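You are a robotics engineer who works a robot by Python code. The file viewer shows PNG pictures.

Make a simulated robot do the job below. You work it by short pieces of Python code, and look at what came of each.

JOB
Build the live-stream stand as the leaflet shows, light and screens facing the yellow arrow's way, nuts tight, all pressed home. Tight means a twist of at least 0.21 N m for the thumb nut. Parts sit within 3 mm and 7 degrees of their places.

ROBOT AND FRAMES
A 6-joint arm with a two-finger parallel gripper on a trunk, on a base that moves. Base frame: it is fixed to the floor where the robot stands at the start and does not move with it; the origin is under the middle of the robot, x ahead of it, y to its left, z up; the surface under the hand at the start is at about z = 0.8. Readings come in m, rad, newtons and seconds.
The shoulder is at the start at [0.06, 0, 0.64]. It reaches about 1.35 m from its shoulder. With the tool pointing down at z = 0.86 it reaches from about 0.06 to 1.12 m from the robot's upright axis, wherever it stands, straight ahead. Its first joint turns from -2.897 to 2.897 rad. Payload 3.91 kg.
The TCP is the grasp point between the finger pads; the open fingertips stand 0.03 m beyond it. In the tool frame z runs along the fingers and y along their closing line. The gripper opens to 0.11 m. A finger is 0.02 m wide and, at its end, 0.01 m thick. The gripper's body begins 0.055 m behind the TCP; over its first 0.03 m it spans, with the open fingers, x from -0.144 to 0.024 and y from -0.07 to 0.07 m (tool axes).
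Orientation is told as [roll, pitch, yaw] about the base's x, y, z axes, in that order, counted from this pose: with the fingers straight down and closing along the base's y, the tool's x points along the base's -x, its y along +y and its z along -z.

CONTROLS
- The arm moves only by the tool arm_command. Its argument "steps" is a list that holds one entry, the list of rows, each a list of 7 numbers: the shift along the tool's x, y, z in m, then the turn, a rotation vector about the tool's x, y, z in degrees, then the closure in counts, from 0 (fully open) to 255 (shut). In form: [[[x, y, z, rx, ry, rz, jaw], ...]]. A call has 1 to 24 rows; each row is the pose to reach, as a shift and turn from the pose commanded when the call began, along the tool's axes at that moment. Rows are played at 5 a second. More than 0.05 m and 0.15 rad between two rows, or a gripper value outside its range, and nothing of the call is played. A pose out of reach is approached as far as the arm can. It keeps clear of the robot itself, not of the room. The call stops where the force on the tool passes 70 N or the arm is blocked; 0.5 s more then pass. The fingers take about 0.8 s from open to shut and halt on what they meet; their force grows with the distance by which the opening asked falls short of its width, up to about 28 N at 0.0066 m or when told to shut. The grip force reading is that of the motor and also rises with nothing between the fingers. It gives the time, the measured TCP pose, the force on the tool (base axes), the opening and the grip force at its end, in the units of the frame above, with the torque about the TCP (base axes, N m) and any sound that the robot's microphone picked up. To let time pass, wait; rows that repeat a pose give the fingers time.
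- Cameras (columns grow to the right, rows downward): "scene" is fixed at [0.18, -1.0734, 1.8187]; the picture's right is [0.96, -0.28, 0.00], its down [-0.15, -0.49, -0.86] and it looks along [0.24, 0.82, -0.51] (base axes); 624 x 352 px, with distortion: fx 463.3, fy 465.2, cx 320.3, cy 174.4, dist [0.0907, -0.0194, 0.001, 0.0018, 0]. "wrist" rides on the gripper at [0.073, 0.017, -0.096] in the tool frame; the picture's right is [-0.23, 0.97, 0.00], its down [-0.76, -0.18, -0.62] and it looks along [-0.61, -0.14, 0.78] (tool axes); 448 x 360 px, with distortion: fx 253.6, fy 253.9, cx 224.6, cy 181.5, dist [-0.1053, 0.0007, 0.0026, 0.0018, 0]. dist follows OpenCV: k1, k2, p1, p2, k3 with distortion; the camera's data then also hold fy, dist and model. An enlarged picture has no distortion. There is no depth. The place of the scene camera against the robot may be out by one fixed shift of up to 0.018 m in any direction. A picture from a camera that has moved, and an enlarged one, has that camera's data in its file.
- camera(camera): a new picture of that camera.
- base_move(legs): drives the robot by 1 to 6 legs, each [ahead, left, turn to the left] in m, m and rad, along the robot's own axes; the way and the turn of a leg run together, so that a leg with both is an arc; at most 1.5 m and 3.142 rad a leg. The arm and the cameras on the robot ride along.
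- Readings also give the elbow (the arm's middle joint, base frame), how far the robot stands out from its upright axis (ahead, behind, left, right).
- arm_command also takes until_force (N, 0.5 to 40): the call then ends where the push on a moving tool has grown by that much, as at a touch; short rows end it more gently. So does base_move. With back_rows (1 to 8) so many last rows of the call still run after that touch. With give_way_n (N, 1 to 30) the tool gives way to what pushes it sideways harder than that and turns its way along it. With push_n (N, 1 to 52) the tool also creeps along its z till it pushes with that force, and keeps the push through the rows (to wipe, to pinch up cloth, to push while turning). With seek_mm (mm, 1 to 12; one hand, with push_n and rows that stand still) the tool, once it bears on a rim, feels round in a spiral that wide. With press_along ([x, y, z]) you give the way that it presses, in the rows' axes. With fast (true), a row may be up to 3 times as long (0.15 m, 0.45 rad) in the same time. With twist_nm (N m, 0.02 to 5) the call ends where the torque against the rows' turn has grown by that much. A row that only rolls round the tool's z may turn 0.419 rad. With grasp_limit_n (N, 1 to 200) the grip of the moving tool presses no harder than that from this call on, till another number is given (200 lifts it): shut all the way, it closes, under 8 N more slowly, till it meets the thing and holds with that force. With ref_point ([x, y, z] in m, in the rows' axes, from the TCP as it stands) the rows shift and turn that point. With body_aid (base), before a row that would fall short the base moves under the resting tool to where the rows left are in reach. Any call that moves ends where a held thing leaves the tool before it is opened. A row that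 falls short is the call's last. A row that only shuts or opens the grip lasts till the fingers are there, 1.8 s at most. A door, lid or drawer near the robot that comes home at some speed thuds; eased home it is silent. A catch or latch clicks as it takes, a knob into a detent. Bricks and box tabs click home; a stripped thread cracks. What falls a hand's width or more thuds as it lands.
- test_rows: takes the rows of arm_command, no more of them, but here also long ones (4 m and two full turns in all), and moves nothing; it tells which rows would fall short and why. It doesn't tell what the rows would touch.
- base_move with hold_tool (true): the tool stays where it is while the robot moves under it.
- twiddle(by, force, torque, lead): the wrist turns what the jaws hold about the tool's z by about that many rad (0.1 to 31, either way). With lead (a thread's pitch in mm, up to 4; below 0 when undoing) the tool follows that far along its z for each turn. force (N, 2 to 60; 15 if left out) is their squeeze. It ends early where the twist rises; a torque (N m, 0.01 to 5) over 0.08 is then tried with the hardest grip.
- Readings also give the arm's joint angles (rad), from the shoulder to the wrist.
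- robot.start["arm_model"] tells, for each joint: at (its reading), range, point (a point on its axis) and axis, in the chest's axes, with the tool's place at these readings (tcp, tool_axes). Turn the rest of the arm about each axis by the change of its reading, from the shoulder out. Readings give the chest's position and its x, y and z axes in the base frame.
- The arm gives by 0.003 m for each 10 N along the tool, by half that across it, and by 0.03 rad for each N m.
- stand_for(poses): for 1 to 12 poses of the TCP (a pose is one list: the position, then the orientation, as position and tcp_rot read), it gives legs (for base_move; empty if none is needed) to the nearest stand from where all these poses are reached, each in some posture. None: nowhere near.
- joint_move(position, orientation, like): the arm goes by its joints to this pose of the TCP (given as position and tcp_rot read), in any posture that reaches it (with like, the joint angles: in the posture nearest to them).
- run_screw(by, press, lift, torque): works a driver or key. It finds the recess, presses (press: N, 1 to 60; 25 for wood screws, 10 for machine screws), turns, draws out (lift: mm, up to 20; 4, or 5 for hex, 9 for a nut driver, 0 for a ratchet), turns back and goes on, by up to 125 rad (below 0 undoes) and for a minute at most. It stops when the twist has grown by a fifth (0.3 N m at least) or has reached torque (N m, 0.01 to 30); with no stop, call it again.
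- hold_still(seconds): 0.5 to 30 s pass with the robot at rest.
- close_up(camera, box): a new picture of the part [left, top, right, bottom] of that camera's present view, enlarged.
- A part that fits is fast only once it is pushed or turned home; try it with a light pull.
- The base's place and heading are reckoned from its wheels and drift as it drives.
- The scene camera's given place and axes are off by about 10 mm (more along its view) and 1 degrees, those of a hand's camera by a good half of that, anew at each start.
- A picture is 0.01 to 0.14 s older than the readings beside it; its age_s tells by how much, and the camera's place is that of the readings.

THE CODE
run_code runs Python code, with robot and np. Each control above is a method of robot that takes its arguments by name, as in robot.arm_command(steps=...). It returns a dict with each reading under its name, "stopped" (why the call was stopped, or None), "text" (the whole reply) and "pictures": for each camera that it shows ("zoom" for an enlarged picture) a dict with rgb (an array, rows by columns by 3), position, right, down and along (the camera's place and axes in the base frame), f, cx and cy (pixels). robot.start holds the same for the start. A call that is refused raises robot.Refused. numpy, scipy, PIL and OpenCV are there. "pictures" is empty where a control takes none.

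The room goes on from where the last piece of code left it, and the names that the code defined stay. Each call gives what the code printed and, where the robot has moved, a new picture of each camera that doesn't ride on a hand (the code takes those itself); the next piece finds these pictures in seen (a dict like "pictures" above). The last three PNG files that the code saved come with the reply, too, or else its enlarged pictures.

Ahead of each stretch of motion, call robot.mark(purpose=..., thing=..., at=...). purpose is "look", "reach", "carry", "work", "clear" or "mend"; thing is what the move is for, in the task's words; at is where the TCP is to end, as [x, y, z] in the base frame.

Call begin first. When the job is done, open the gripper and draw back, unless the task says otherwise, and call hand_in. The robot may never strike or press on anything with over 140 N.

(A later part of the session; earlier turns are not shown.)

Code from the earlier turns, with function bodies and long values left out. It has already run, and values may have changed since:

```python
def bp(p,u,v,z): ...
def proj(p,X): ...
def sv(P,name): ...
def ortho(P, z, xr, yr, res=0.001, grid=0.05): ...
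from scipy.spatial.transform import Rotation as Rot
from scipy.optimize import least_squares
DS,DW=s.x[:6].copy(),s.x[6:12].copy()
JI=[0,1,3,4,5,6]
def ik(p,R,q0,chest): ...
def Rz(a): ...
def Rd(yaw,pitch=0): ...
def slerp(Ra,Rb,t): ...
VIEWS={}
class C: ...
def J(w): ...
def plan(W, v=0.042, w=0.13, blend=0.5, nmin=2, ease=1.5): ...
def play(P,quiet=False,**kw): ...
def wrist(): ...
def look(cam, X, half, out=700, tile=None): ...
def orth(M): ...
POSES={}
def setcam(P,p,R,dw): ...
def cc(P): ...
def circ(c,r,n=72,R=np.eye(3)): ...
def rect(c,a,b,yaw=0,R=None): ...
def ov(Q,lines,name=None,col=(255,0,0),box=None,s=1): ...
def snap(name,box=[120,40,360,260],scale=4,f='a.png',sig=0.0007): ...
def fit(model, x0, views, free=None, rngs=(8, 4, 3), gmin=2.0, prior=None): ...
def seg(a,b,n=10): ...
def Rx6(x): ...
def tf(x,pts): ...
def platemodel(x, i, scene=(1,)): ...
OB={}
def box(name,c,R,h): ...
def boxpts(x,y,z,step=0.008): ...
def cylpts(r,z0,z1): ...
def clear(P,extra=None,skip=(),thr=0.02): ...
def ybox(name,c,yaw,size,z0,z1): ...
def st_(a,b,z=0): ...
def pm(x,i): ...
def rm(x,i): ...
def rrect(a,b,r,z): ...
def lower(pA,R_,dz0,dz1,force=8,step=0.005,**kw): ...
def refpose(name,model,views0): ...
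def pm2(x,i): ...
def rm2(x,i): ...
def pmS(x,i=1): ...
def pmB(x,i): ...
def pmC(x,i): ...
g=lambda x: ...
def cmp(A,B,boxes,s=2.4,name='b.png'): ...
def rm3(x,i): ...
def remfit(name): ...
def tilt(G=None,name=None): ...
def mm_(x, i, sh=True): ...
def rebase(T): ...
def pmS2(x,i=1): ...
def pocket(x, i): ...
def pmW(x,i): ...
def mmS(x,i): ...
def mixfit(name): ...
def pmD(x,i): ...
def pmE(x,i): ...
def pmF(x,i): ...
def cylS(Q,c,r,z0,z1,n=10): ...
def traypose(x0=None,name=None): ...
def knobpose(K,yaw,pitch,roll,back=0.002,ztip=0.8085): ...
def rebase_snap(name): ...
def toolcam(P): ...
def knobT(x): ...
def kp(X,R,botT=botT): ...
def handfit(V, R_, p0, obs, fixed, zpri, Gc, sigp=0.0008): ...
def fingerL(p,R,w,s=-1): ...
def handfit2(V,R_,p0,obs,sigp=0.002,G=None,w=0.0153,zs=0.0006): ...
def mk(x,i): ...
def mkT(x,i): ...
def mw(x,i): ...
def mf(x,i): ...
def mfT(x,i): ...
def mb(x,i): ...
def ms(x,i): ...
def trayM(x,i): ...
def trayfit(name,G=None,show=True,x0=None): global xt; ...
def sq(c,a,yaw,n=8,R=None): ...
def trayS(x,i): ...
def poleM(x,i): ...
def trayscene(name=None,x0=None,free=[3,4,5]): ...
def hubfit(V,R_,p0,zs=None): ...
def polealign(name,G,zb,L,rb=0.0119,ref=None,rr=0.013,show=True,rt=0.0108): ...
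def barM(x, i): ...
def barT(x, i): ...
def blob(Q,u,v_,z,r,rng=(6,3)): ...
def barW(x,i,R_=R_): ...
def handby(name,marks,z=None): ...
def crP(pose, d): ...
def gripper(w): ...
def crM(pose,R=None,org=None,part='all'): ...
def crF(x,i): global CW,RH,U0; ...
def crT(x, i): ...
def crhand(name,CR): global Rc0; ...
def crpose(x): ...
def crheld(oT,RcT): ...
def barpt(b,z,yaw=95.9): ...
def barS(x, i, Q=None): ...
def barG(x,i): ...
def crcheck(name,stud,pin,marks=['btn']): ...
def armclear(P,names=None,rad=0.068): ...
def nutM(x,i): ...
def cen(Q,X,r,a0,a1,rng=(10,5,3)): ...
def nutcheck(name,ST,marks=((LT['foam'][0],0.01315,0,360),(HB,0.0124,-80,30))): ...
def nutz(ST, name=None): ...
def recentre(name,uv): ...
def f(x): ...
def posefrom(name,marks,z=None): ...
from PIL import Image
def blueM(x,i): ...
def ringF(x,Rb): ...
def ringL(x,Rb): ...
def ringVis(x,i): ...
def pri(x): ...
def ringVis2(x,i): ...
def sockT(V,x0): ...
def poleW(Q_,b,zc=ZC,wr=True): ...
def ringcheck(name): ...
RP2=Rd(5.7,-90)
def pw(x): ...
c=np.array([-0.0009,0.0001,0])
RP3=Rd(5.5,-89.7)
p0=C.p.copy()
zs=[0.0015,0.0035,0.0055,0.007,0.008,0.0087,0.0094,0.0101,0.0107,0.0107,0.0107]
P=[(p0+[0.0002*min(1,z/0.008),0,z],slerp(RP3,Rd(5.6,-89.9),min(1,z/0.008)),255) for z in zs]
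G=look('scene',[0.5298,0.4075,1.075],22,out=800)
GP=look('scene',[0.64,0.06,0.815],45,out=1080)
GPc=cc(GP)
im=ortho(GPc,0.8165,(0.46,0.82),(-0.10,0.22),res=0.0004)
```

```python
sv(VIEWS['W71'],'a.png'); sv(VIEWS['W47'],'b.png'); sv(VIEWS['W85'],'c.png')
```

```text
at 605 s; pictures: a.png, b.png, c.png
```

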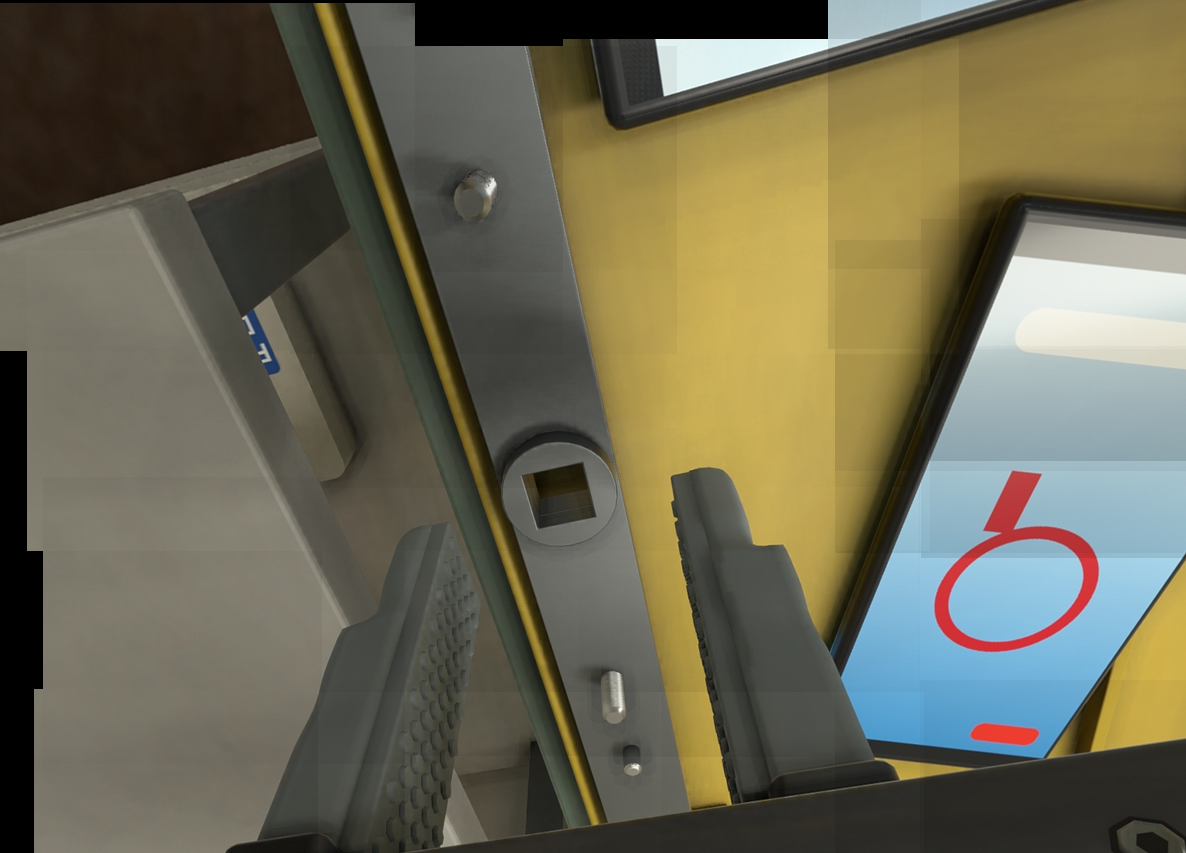

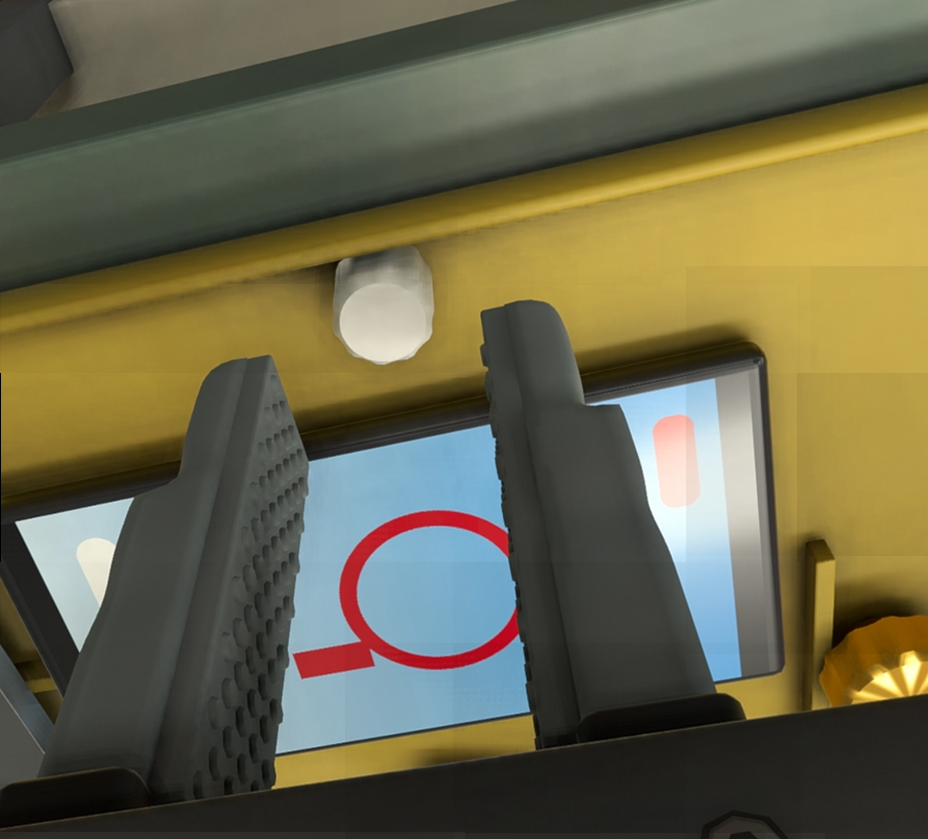

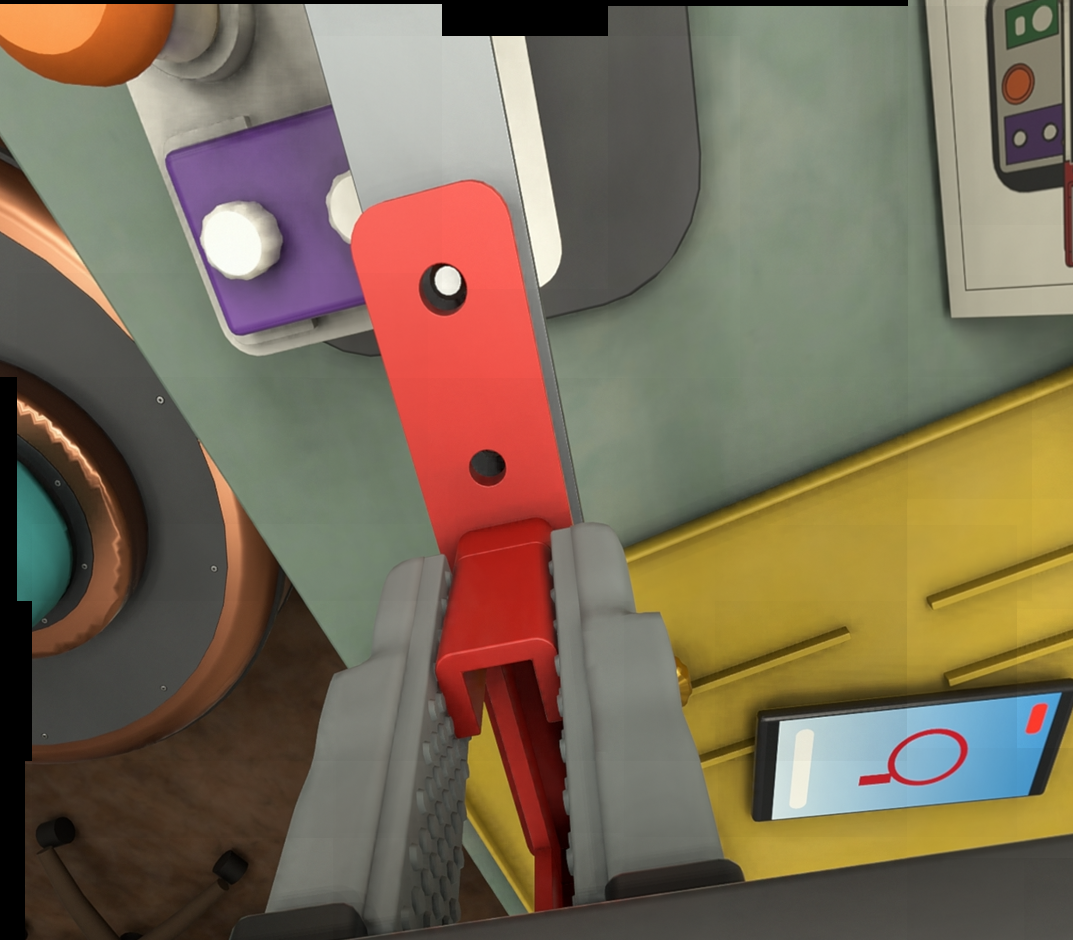

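```python
def QQ(n): return setcam(VIEWS[n],POSES[n]['p'],POSES[n]['R'],DW)
Q71,Q47,Q85=QQ('W71'),QQ('W47'),QQ('W85')
# phone frame: origin screen centre, x to the top, y to the screen's left (seen from the front), z out of the screen
# params: pos3, rpy3(rad), Ls, Ws, ringx, ringr, tagx, tagy
def phF(x): return np.array(x[:3]),Rot.from_euler('xyz',x[3:6]).as_matrix()
def phPts(x):
    c,R_=phF(x); L,W=x[6],x[7]
    d=dict(TL=[L/2,W/2,0],TR=[L/2,-W/2,0],BL=[-L/2,W/2,0],BR=[-L/2,-W/2,0],tag=[x[10],x[11],0])
    return {k:c+R_@np.array(p) for k,p in d.items()}
obs1=[(GPc,'TL',(872,322)),(GPc,'TR',(960,466)),(GPc,'BL',(467,391)),(GPc,'BR',(543,544)),(GPc,'tag',(865,359)),(Q71,'BR',(1016,256)),(Q71,'tag',(1005,734)),(Q71,'TL',(1043,757)),(Q85,'BL',(778,721)),(Q85,'BR',(772,819)),(Q85,'TL',(1062,693)),(Q85,'TR',(1031,794)),(Q85,'tag',(1036,718))]
obs2=[(GPc,'TL',(103,559)),(GPc,'TR',(290,455)),(GPc,'BL',(381,819)),(GPc,'BR',(569,697)),(GPc,'tag',(159,552)),(Q47,'TL',(715,379)),(Q47,'TR',(741,677)),(Q47,'BL',(15,521)),(Q47,'tag',(676,461)),(Q71,'BR',(665,96))]
def f(y):
    x1=np.r_[y[:6],y[12:]]; x2=np.r_[y[6:12],y[12:]]; P1,P2=phPts(x1),phPts(x2)
    return np.concatenate([proj(Q_,P1[k])[0]-u for Q_,k,u in obs1]+[proj(Q_,P2[k])[0]-u for Q_,k,u in obs2])
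y0=np.r_[0.704,0.09,0.8165,0,0,0,0.57,0.04,0.8165,0,0,np.radians(110),0.128,0.07,0.01,0.019,0.056,0.018]
s=least_squares(f,y0,x_scale=0.001,loss='soft_l1',f_scale=2); y=s.x; print(np.round(s.fun,1)); print(y[:3],np.degrees(y[3:6])); print(y[6:9],np.degrees(y[9:12])); print(y[12:])
xP1=np.r_[y[:6],y[12:]]; xP2=np.r_[y[6:12],y[12:]]
def phL(x,T=0.0088,Lo=0.144,Wo=0.073):
    c,R_=phF(x); L=[rect([0,0,0],x[6],x[7]),rect([0,0,0],Lo,Wo),rect([0,0,-T],Lo,Wo)]
    return [l@R_.T+c for l in L]
ov(GPc,phL(xP1)+phL(xP2),'a.png',box=[50,280,1020,880],s=1.3); ov(Q71,phL(xP1)+phL(xP2),'b.png'); ov(Q47,phL(xP2),'c.png')
```

```text
[-0.4 -1.8 -0.5 -1.6  0.  -0.8  0.9 -4.   0.5 -4.3 -3.4 -1.8 -1.  -1.2 -3.1 -0.1  1.7 -0.9 -0.1 -1.1 -1.2 -1.  -3.3  0.1 -0.1 -0.7  0.7 -0.2 -1.4
 -3.7 -0.3 -3.8  2.  -0.5  1.2 -1.9 -0.3 -0.   0.  -2.7  1.2 -1.3 -0.4 -0.9 -6.2  0.1]
[0.7047 0.0898 0.8167] [4.1399 1.2776 0.1947]
[0.5707 0.0373 0.8172] [ -7.5179  -0.2691 108.6089]
[ 0.1288  0.0654  0.023  -0.0162  0.0565  0.0186]
at 605 s; pictures: a.png, b.png, c.png
```

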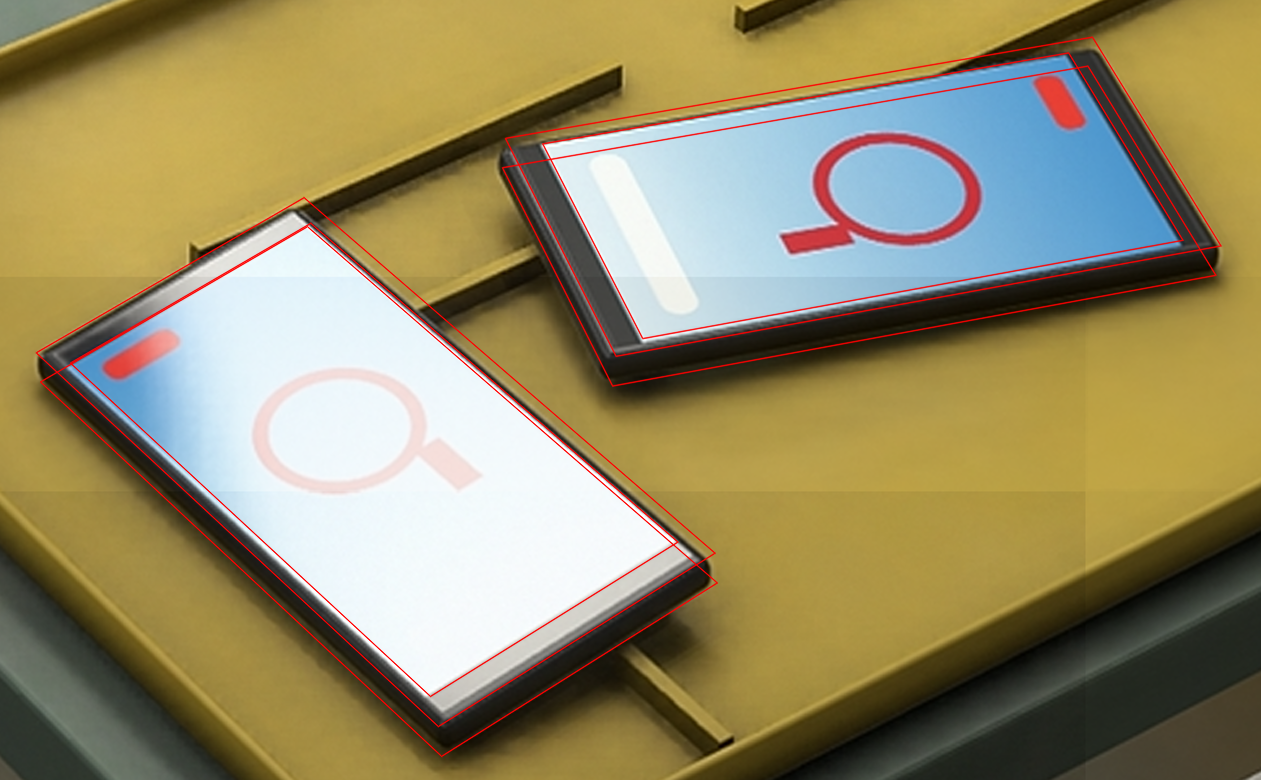

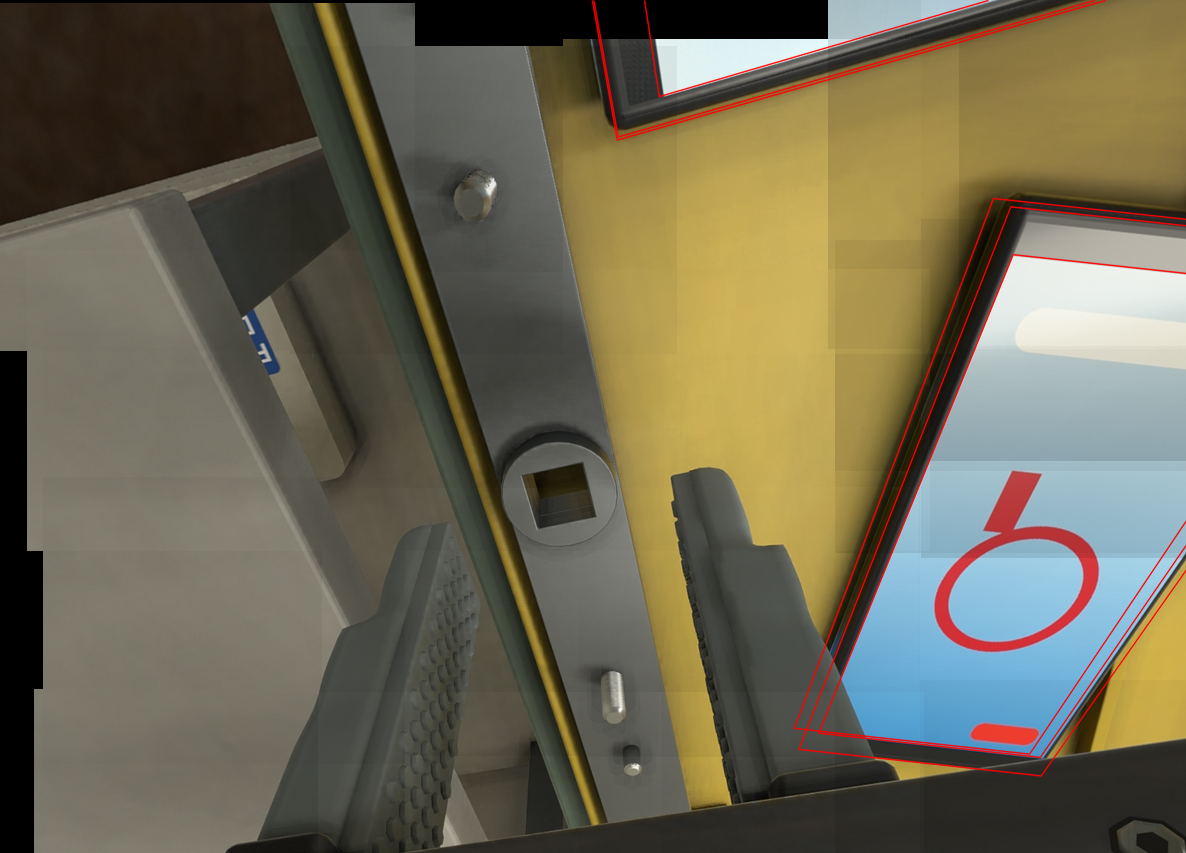

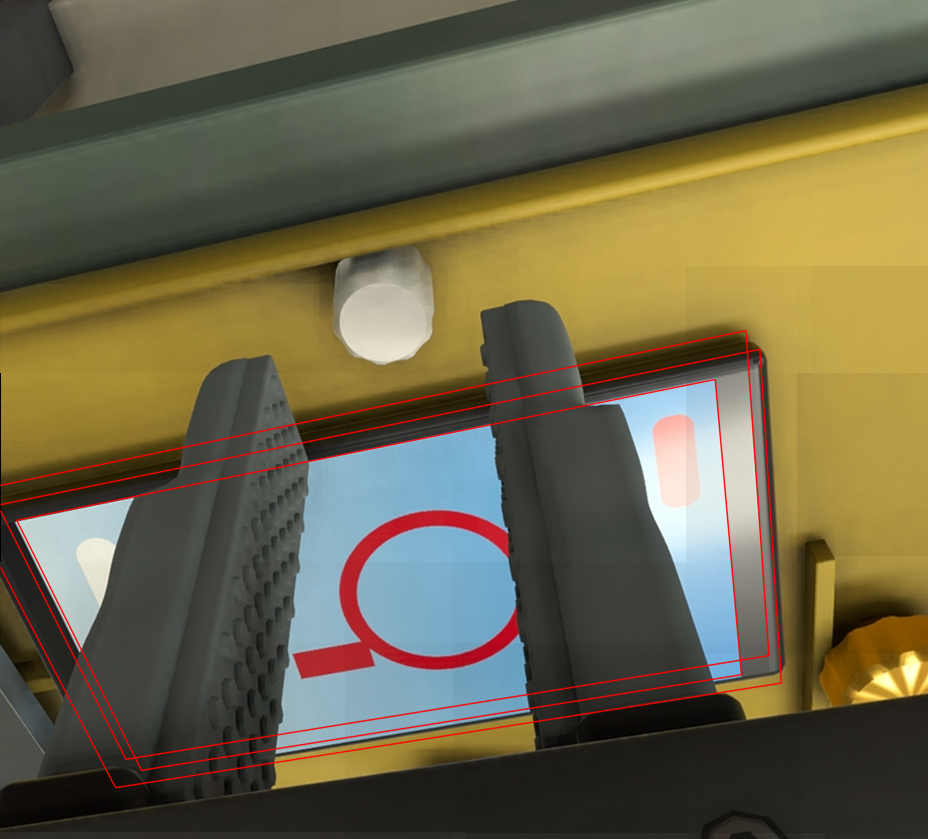

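```python
for nm,a,b in (('A',(620,289),(917,161)),('B',(778,331),(1012,229)),('C',(200,470),(527,332)),('D',(375,517),(458,470)),('E',(530,778),(608,850))):
    print(nm,np.round(bp(GPc,*a,0.8095),4),np.round(bp(GPc,*b,0.8095),4))
OB['ring']=(np.array([0.5298,0.4075,1.155]),Rz(np.radians(5.9)),np.array([0.011,0.08,0.08]))
def jpath(W,n=None,dq=0.12,v=0.04,w=0.12):
    # waypoints joined in joint space (smooth), returned as dense tool waypoints
    ch=(np.array(C.last['chest position']),np.eye(3)); q=np.array(C.last['joint angles']); Qs=[]
    q,e=ik(C.p,C.R,q,ch); Qs.append(q); pa,Ra_=C.p,C.R
    for p,R,j in W:
        for t in np.linspace(0,1,30)[1:]: q,e=ik(pa*(1-t)+np.array(p)*t,slerp(Ra_,R,t),q,ch)
        Qs.append(q); pa,Ra_=np.array(p),R
    return np.array(Qs),ch
def qtrace(P):
    ch=(np.array(C.last['chest position']),np.eye(3)); q=np.array(C.last['joint angles'])
    for p,R,j in P:
        q,e=ik(p,R,q,ch); print(np.round(p,3),np.round(q[JI],2),round(e,4))
c1,R1=phF(xP1); RG1=orth(R1@Rd(0)); dep=0.0075
g1=c1+R1@[-0.004,0,0.030-dep]; print(g1)
sv_=(C.p.copy(),C.R.copy(),C.jaw); C.p=C.p+[0,0,-0.002]; C.jaw=J(0.045); p0=C.p.copy()
W1_=[(p0+[-0.05,-0.005,0.004],C.R,J(0.045)),([0.475,0.30,1.075],Rd(5,-55),J(0.07)),([0.56,0.16,1.04],Rd(2,-25),J(0.09)),([0.68,0.092,0.94],Rd(0,-3),None),(g1+R1@[0,0,0.035],RG1,None)]
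P=plan(W1_,v=0.04,w=0.11,blend=0.45); C.p,C.R,C.jaw=sv_
clear(P,thr=0.035); armclear(P); qtrace(P)
```

```text
A [0.7065 0.1688 0.8095] [0.8201 0.2043 0.8095]
B [0.7446 0.1355 0.8095] [0.8338 0.1627 0.8095]
C [0.5586 0.1225 0.8095] [0.672  0.1568 0.8095]
D [0.6004 0.0877 0.8095] [0.6303 0.1009 0.8095]
E [ 0.605  -0.0287  0.8095] [ 0.6152 -0.0611  0.8095]
[0.7012 0.0881 0.8392]
rows 20 clear: {'body-crR': (35, 13), 'housing-ring': (11, 7), 'fingers-bar': (20, 11), 'fingers-crR': (-8, 10), 'fingers-nutR': (32, 8), 'fingers-nutL': (35, 0), 'fingers-blue': (10, 0), 'fingers-ring': (1, 0)}
   end q [ 0.12  0.15  1.77  0.07  1.26 -0.14] max step 0.27 err 0.0000 margin 0.23
arm: {}
[0.497 0.404 1.064] [-0.77 -0.4   2.32 -1.97  0.74  2.09] 0.0
[0.469 0.398 1.066] [-0.82 -0.45  2.34 -1.88  0.77  2.01] 0.0
[0.462 0.384 1.068] [-0.8  -0.49  2.32 -1.72  0.71  1.86] 0.0
[0.465 0.367 1.069] [-0.75 -0.51  2.29 -1.51  0.64  1.65] 0.0
[0.467 0.35  1.071] [-0.69 -0.52  2.26 -1.26  0.59  1.4 ] 0.0
[0.47  0.332 1.072] [-0.62 -0.53  2.22 -0.99  0.59  1.13] 0.0
[0.473 0.315 1.074] [-0.55 -0.53  2.19 -0.73  0.62  0.88] 0.0
[0.479 0.295 1.073] [-0.47 -0.52  2.15 -0.51  0.67  0.65] 0.0
[0.494 0.269 1.067] [-0.36 -0.49  2.11 -0.32  0.72  0.43] 0.0
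[0.511 0.241 1.06 ] [-0.25 -0.44  2.07 -0.18  0.79  0.26] 0.0
[0.528 0.213 1.053] [-0.16 -0.4   2.03 -0.08  0.88  0.14] 0.0
[0.545 0.185 1.046] [-0.08 -0.34  1.98 -0.02  0.97  0.05] 0.0
[0.564 0.161 1.036] [-0.02 -0.28  1.94  0.    1.05 -0.01] 0.0
[0.589 0.143 1.016] [ 0.01 -0.21  1.9   0.01  1.11 -0.04] 0.0
[0.616 0.128 0.993] [ 0.04 -0.13  1.86  0.02  1.15 -0.06] 0.0
[0.643 0.113 0.971] [ 0.06 -0.05  1.82  0.01  1.2  -0.08] 0.0
[0.669 0.098 0.948] [ 0.08  0.03  1.78  0.01  1.25 -0.09] 0.0
[0.687 0.09  0.918] [ 0.1   0.09  1.76  0.03  1.27 -0.11] 0.0
[0.698 0.087 0.885] [ 0.11  0.13  1.77  0.06  1.26 -0.13] 0.0
[0.702 0.086 0.874] [ 0.12  0.15  1.77  0.07  1.26 -0.14] 0.0
at 605 s; pictures: none, as the robot has not moved
```

```python
sv_=(C.p.copy(),C.R.copy(),C.jaw); C.p=C.p+[0,0,-0.002]; C.jaw=J(0.045); p0=C.p.copy()
W1_=[(p0+[-0.055,-0.0055,0.003],C.R,J(0.045)),([0.44,0.29,1.09],Rd(5,-52),J(0.07)),([0.515,0.13,1.085],Rd(2,-22),J(0.09)),([0.675,0.085,0.95],Rd(0,-2),None),(g1+R1@[0,0,0.035],RG1,None)]
P=plan(W1_,v=0.042,w=0.11,blend=0.45); C.p,C.R,C.jaw=sv_
clear(P,thr=0.035); armclear(P); qtrace(P[:5])
```

```text
rows 21 clear: {'housing-ring': (30, 8), 'fingers-crR': (31, 11), 'fingers-nutR': (34, 0), 'fingers-nutL': (34, 0), 'fingers-blue': (10, 0), 'fingers-ring': (2, 0)}
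   end q [ 0.12  0.15  1.77  0.07  1.26 -0.14] max step 0.26 err 0.0000 margin 0.22
arm: {}
[0.496 0.404 1.063] [-0.77 -0.41  2.32 -1.96  0.74  2.09] 0.0
[0.463 0.398 1.066] [-0.83 -0.46  2.34 -1.87  0.78  2.  ] 0.0
[0.453 0.383 1.069] [-0.82 -0.5   2.33 -1.7   0.73  1.83] 0.0
[0.45  0.365 1.073] [-0.78 -0.54  2.3  -1.47  0.67  1.61] 0.0
[0.448 0.347 1.077] [-0.72 -0.56  2.26 -1.21  0.64  1.36] 0.0
at 605 s; pictures: none, as the robot has not moved
```

```python
robot.mark(purpose='clear',thing='ring light',at=[float(p0[0]-0.055),float(p0[1]-0.005),1.065])
Rk=C.R.copy(); p0=C.p+[0,0,-0.0022]
r=play([(p0,Rk,255),(p0,Rk,J(0.045))])
G=look('scene',[0.5298,0.4075,1.075],22,out=800); sv(G,'b.png')
V=snap('W125',box=[130,20,330,220],scale=4)
```

```text
t 606.0 pos [0.5099 0.4044 1.0629] rpy [ 120.95  -89.73 -115.05] F [-0.4, 0.4, -0.6] T [0.01, 0.04, 0.0] w 0.0444 gf 0.0 stop: None
    joints allow a turn about the tool's z of: [0.873, -5.061]
    rows 2 meas-cmd mm/deg [ 0.1  -0.77  0.5   0.26 -0.22  0.3 ]
W125 cam-cmd [ 1.7 -1.3  0.3] [ 0.1  -0.26  0.19]
at 606 s; pictures: scene, b.png, a.png
```

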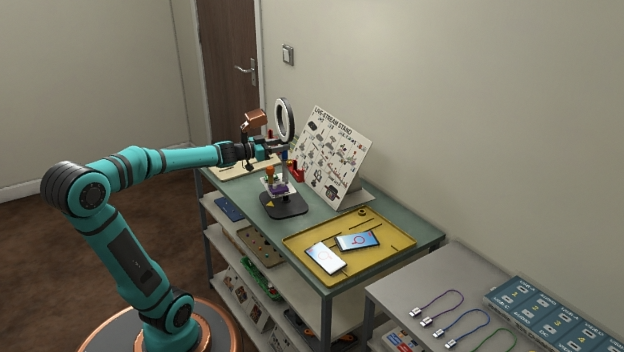

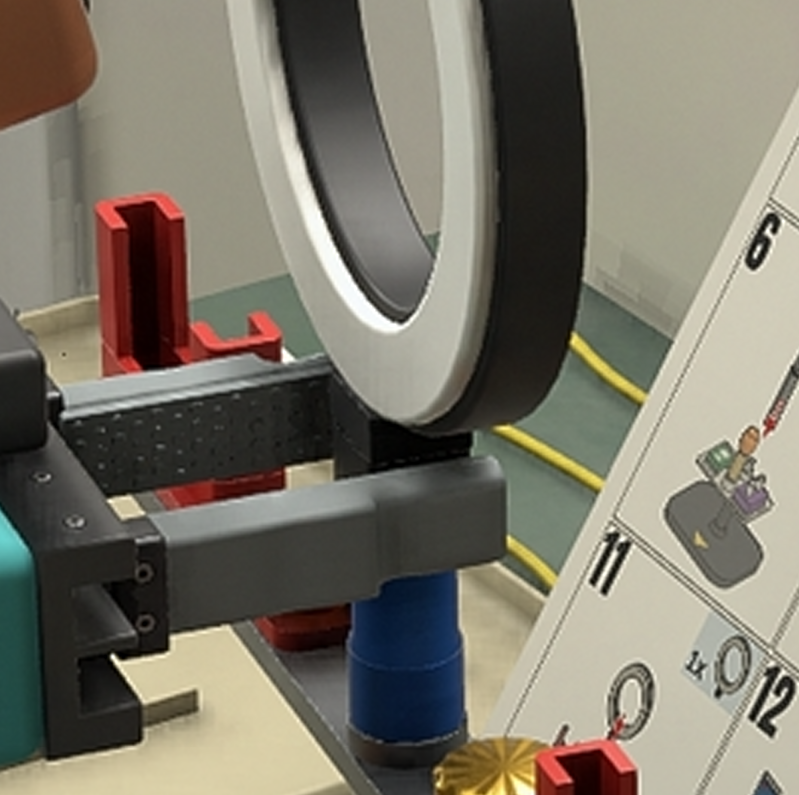

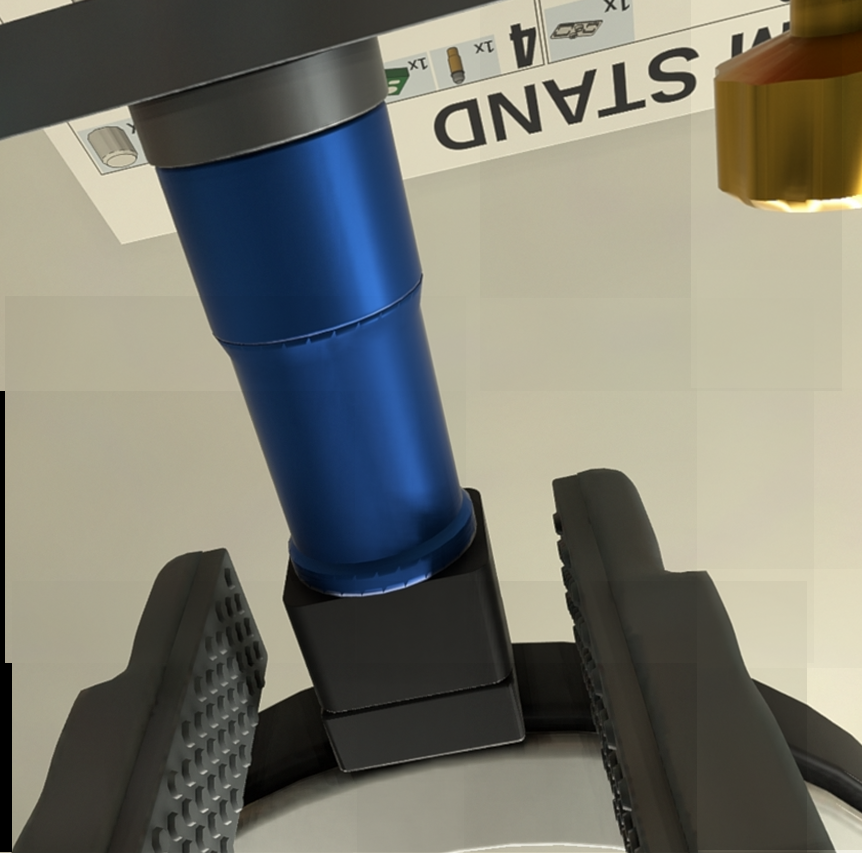

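```python
Vw=snap('W126',box=[0,0,448,200],scale=2.6,f='c.png')
robot.mark(purpose='reach',thing='phone',at=[float(x) for x in g1])
P=plan(W1_,v=0.042,w=0.11,blend=0.45); P.append(P[-1])
r=play(P)
V=snap('W127',box=[40,20,410,280],scale=3,f='a.png')
GF=look('scene',[0.5298,0.4075,1.02],85,out=1000); sv(GF,'b.png')
```

```text
W126 cam-cmd [ 1.7 -1.3  0.3] [ 0.1  -0.26  0.19]
t 610.7 pos [0.7045 0.0866 0.8761] rpy [4.35 1.2  0.52] F [0.4, -0.3, -0.5] T [0.03, -0.01, 0.0] w 0.0893 gf 0.0 stop: None
    joints allow a turn about the tool's z of: [3.142, -2.793]
    rows 22 meas-cmd mm/deg [ 2.52  0.98  1.97  0.22 -0.07  0.32]
W127 cam-cmd [ 3.6  0.8 -0.1] [ 0.14 -0.09  0.2 ]
at 611 s; pictures: scene, c.png, a.png, b.png
```

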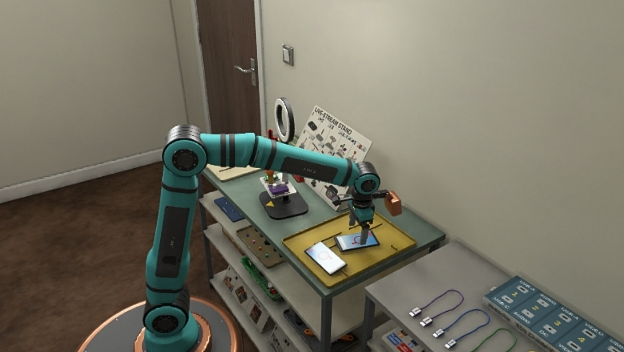

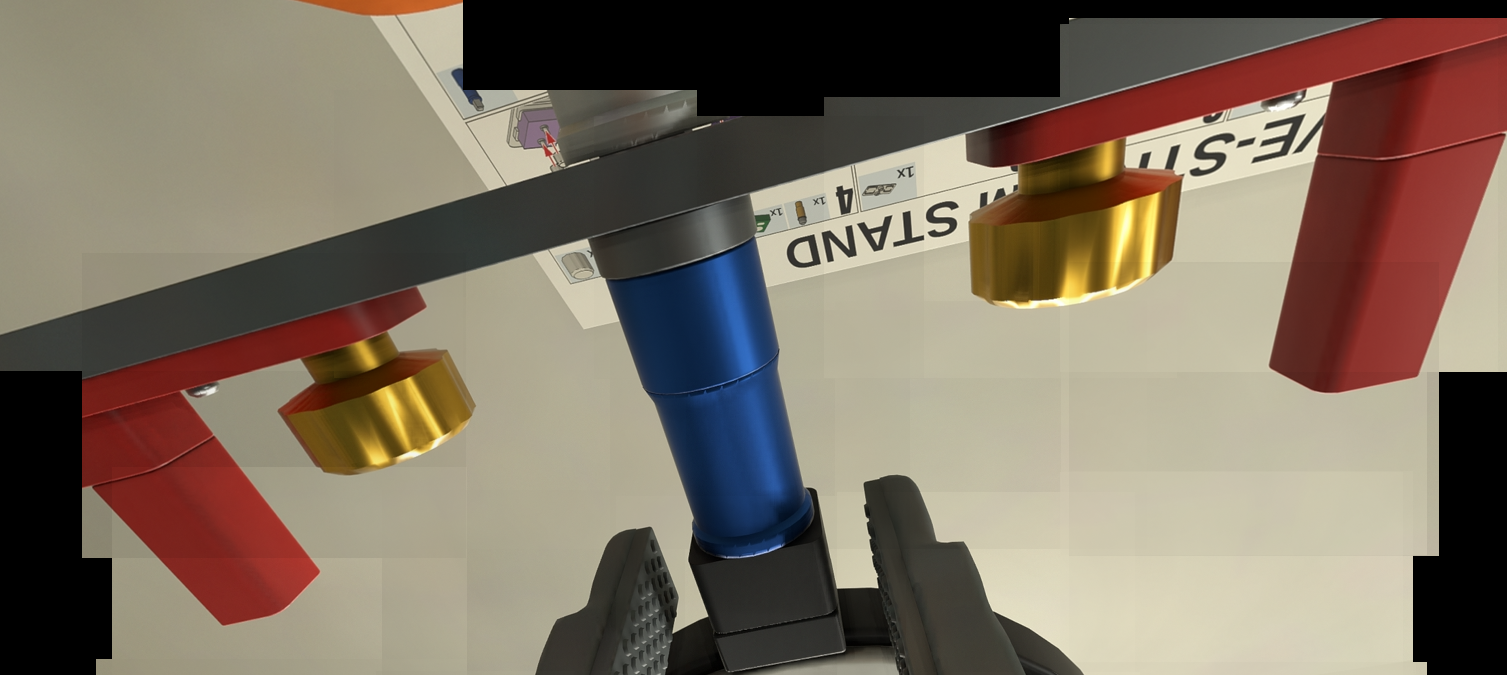

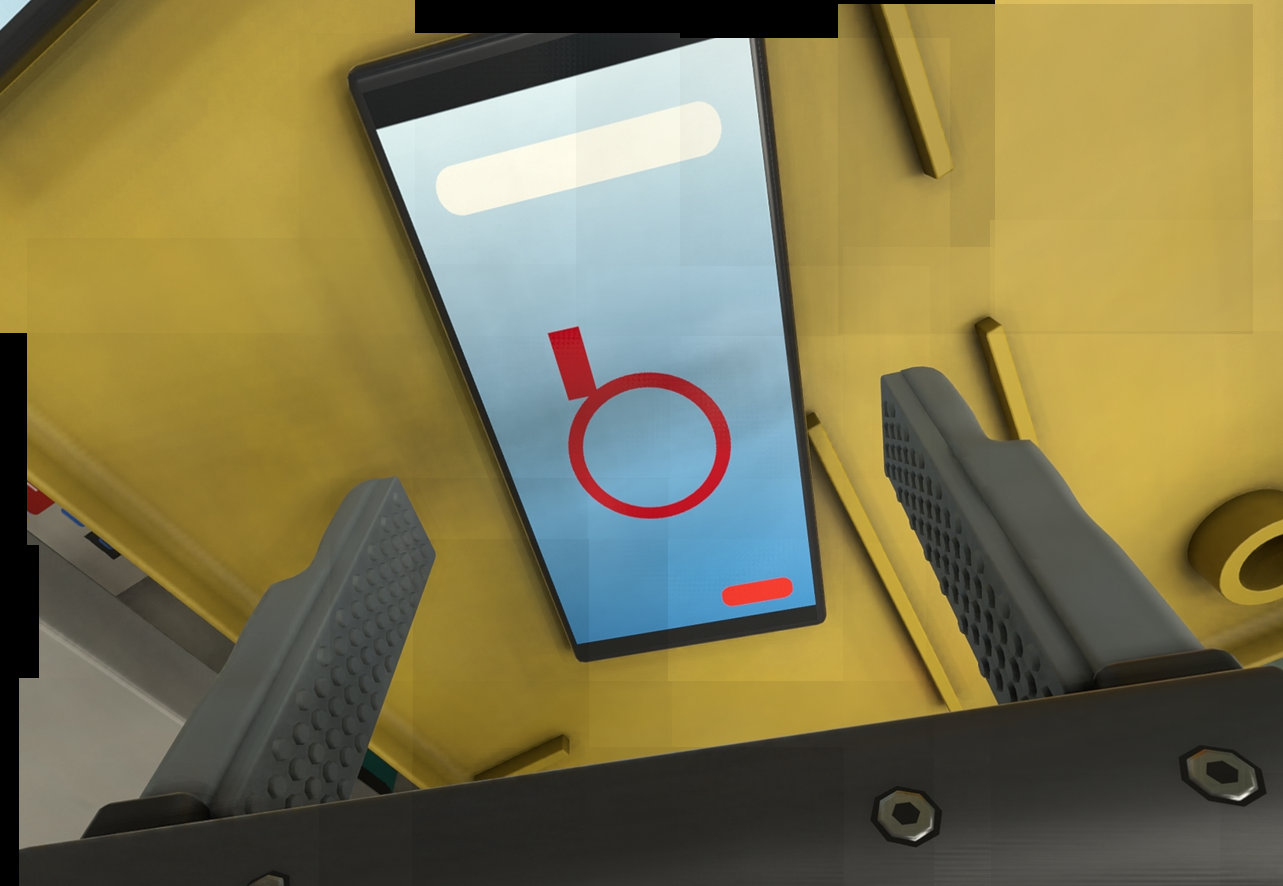

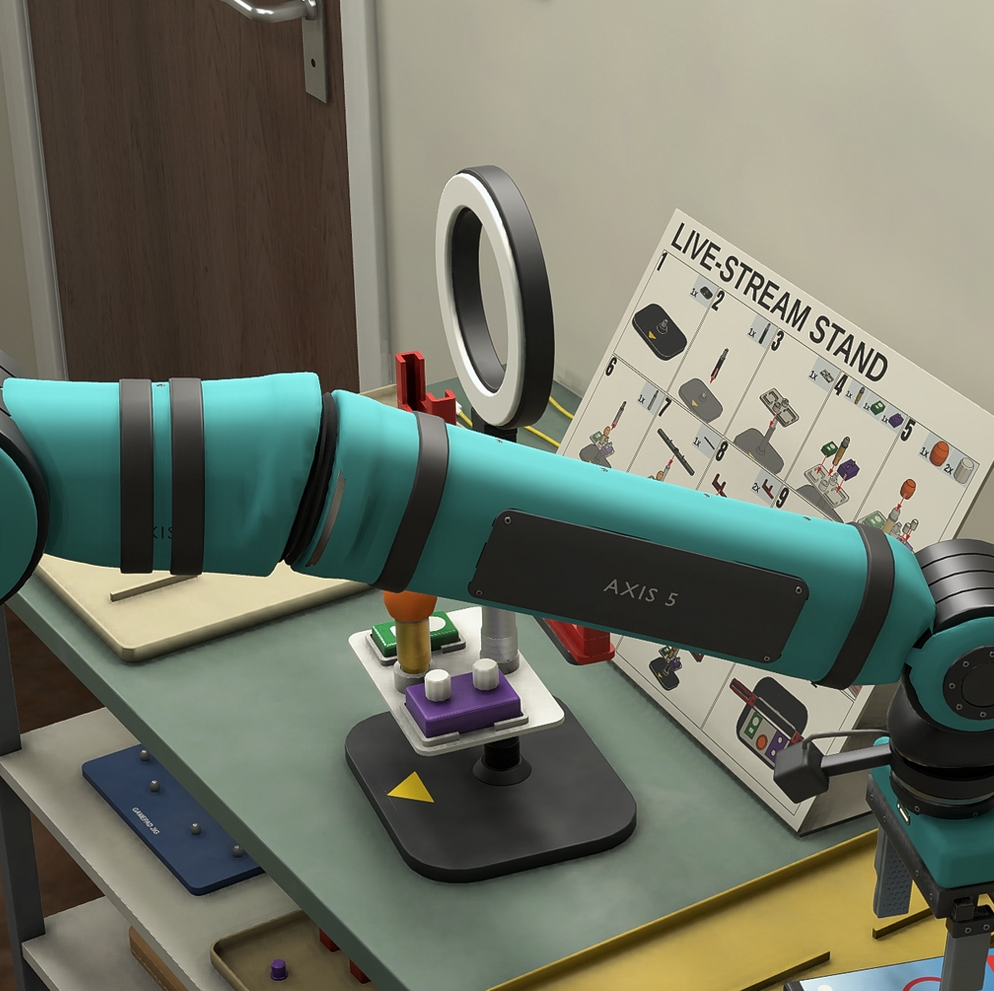

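```python
v=POSES['W127']; Q=QQ('W127'); print(v['p'])
def phE(x):
    c,R_=phF(x); L,W=x[6],x[7]; k=0.002
    d=dict(left=seg([-L/2+k,W/2,0],[L/2-k,W/2,0],24),right=seg([-L/2+k,-W/2,0],[L/2-k,-W/2,0],24),top=seg([L/2,-W/2+k,0],[L/2,W/2-k,0],12),bot=seg([-L/2,-W/2+k,0],[-L/2,W/2-k,0],12),
           ro=circ([x[8],0,0],x[9],40),ri=circ([x[8],0,0],x[12],40))
    return {n:l@R_.T+c for n,l in d.items()}
x=np.r_[xP1,0.0162]; x[8]=0.008; x[9]=0.0195
ov(Q,list(phE(x).values()),'a.png',box=[300,0,900,720],s=1.3)
x,e,n=fit(lambda x,i:[phE(x)[k] for k in('left','right','top','bot')],x,[Q,GPc],free=[0,1,2,3,4,5,6,7],rngs=(10,5,3)); print(np.round(x,4),np.degrees(x[3:6]),e)
x,e,n=fit(lambda x,i:[phE(x)[k] for k in('ro','ri')],x,[Q],free=[8,9,12],rngs=(7,4,3)); print(np.round(x,4),e)
xP1=x.copy()
ov(Q,list(phE(x).values())+phL(x,0.0085,0.146,0.070)[1:],'a.png',box=[300,0,900,720],s=1.5)
ov(GPc,list(phE(x).values())+phL(x,0.0085,0.146,0.070)[1:],'b.png',box=[410,290,1010,600],s=2)
```

```text
[0.705  0.0865 0.8751]
[0.7046 0.0903 0.8154 0.0662 0.0266 0.0055 0.1289 0.0669 0.008  0.0195 0.0565 0.0186 0.0162] [3.7946 1.5248 0.3158] 0.24261679889783505
[0.7046 0.0903 0.8154 0.0662 0.0266 0.0055 0.1289 0.0669 0.0093 0.0175 0.0565 0.0186 0.0175] 1.1692947949807455
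at 611 s; pictures: a.png, b.png
```

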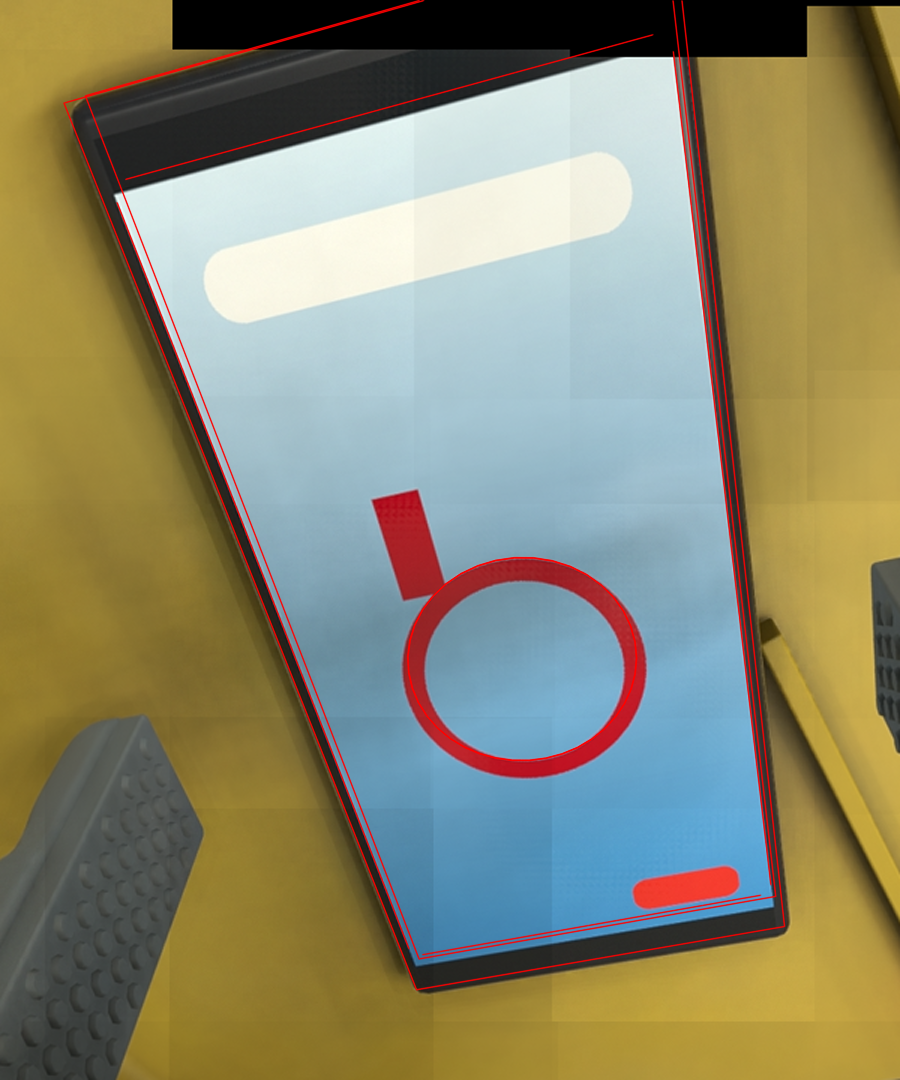

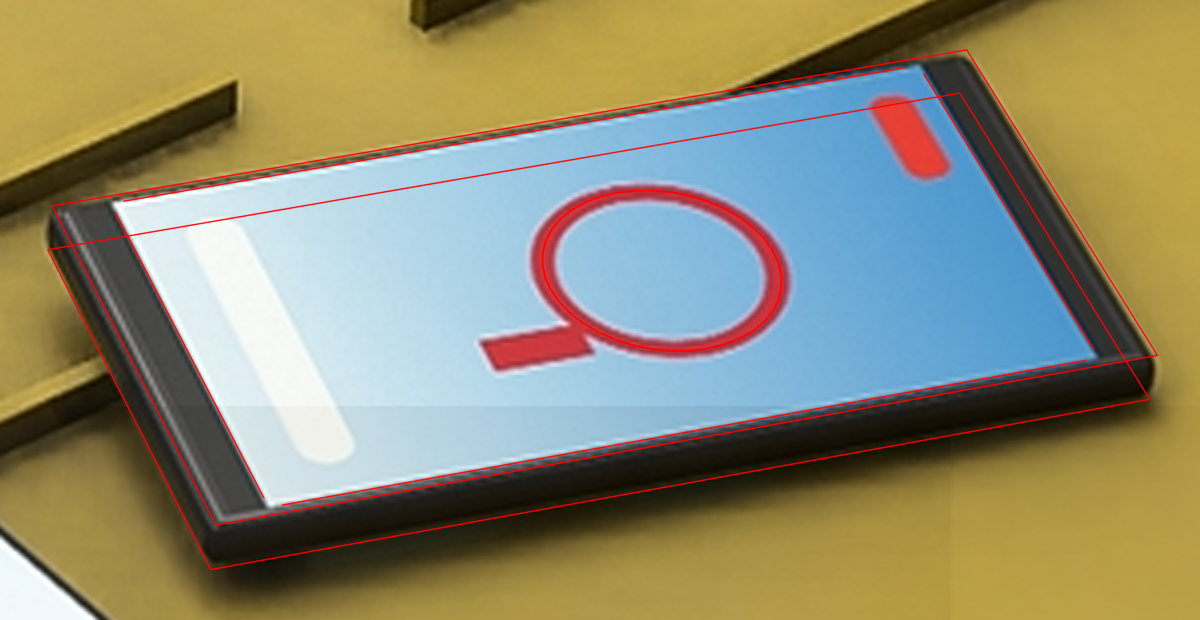

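```python
def mdl(x,i):
    d=phE(x); L=[d[k] for k in('left','right','top','bot','ro','ri')]
    return [l+x[13:16] for l in L] if i==0 else L
x=np.r_[xP1[:13],0.002,0,0]; x[8]=0.008; x[9]=0.0195; x[12]=0.0158; x[2]=0.816; x[7]=0.066
x,e,n=fit(mdl,x,[Q,GPc],free=[0,1,2,3,4,5,6,7,8,9,12,13,14,15],rngs=(5,4,3),prior=lambda x:[x[13]/0.0005,x[14]/0.0003,x[15]/0.0002]); print(np.round(x,4),np.degrees(x[3:6]),e)
xP1=x.copy()
ov(Q,mdl(x,0)+[l+x[13:16] for l in phL(x,0.0085,0.146,0.070)[1:]],'a.png',box=[300,0,900,720],s=1.5)
ov(GPc,mdl(x,1)+phL(x,0.0085,0.146,0.070)[1:],'b.png',box=[410,290,1010,600],s=2)
```

```text
[0.7046 0.0904 0.8153 0.077  0.0244 0.0055 0.1288 0.0661 0.009  0.0188 0.0565 0.0186 0.0154 0.0011 0.     0.002 ] [4.412  1.3963 0.3164] 0.25278394314662084
at 611 s; pictures: a.png, b.png
```

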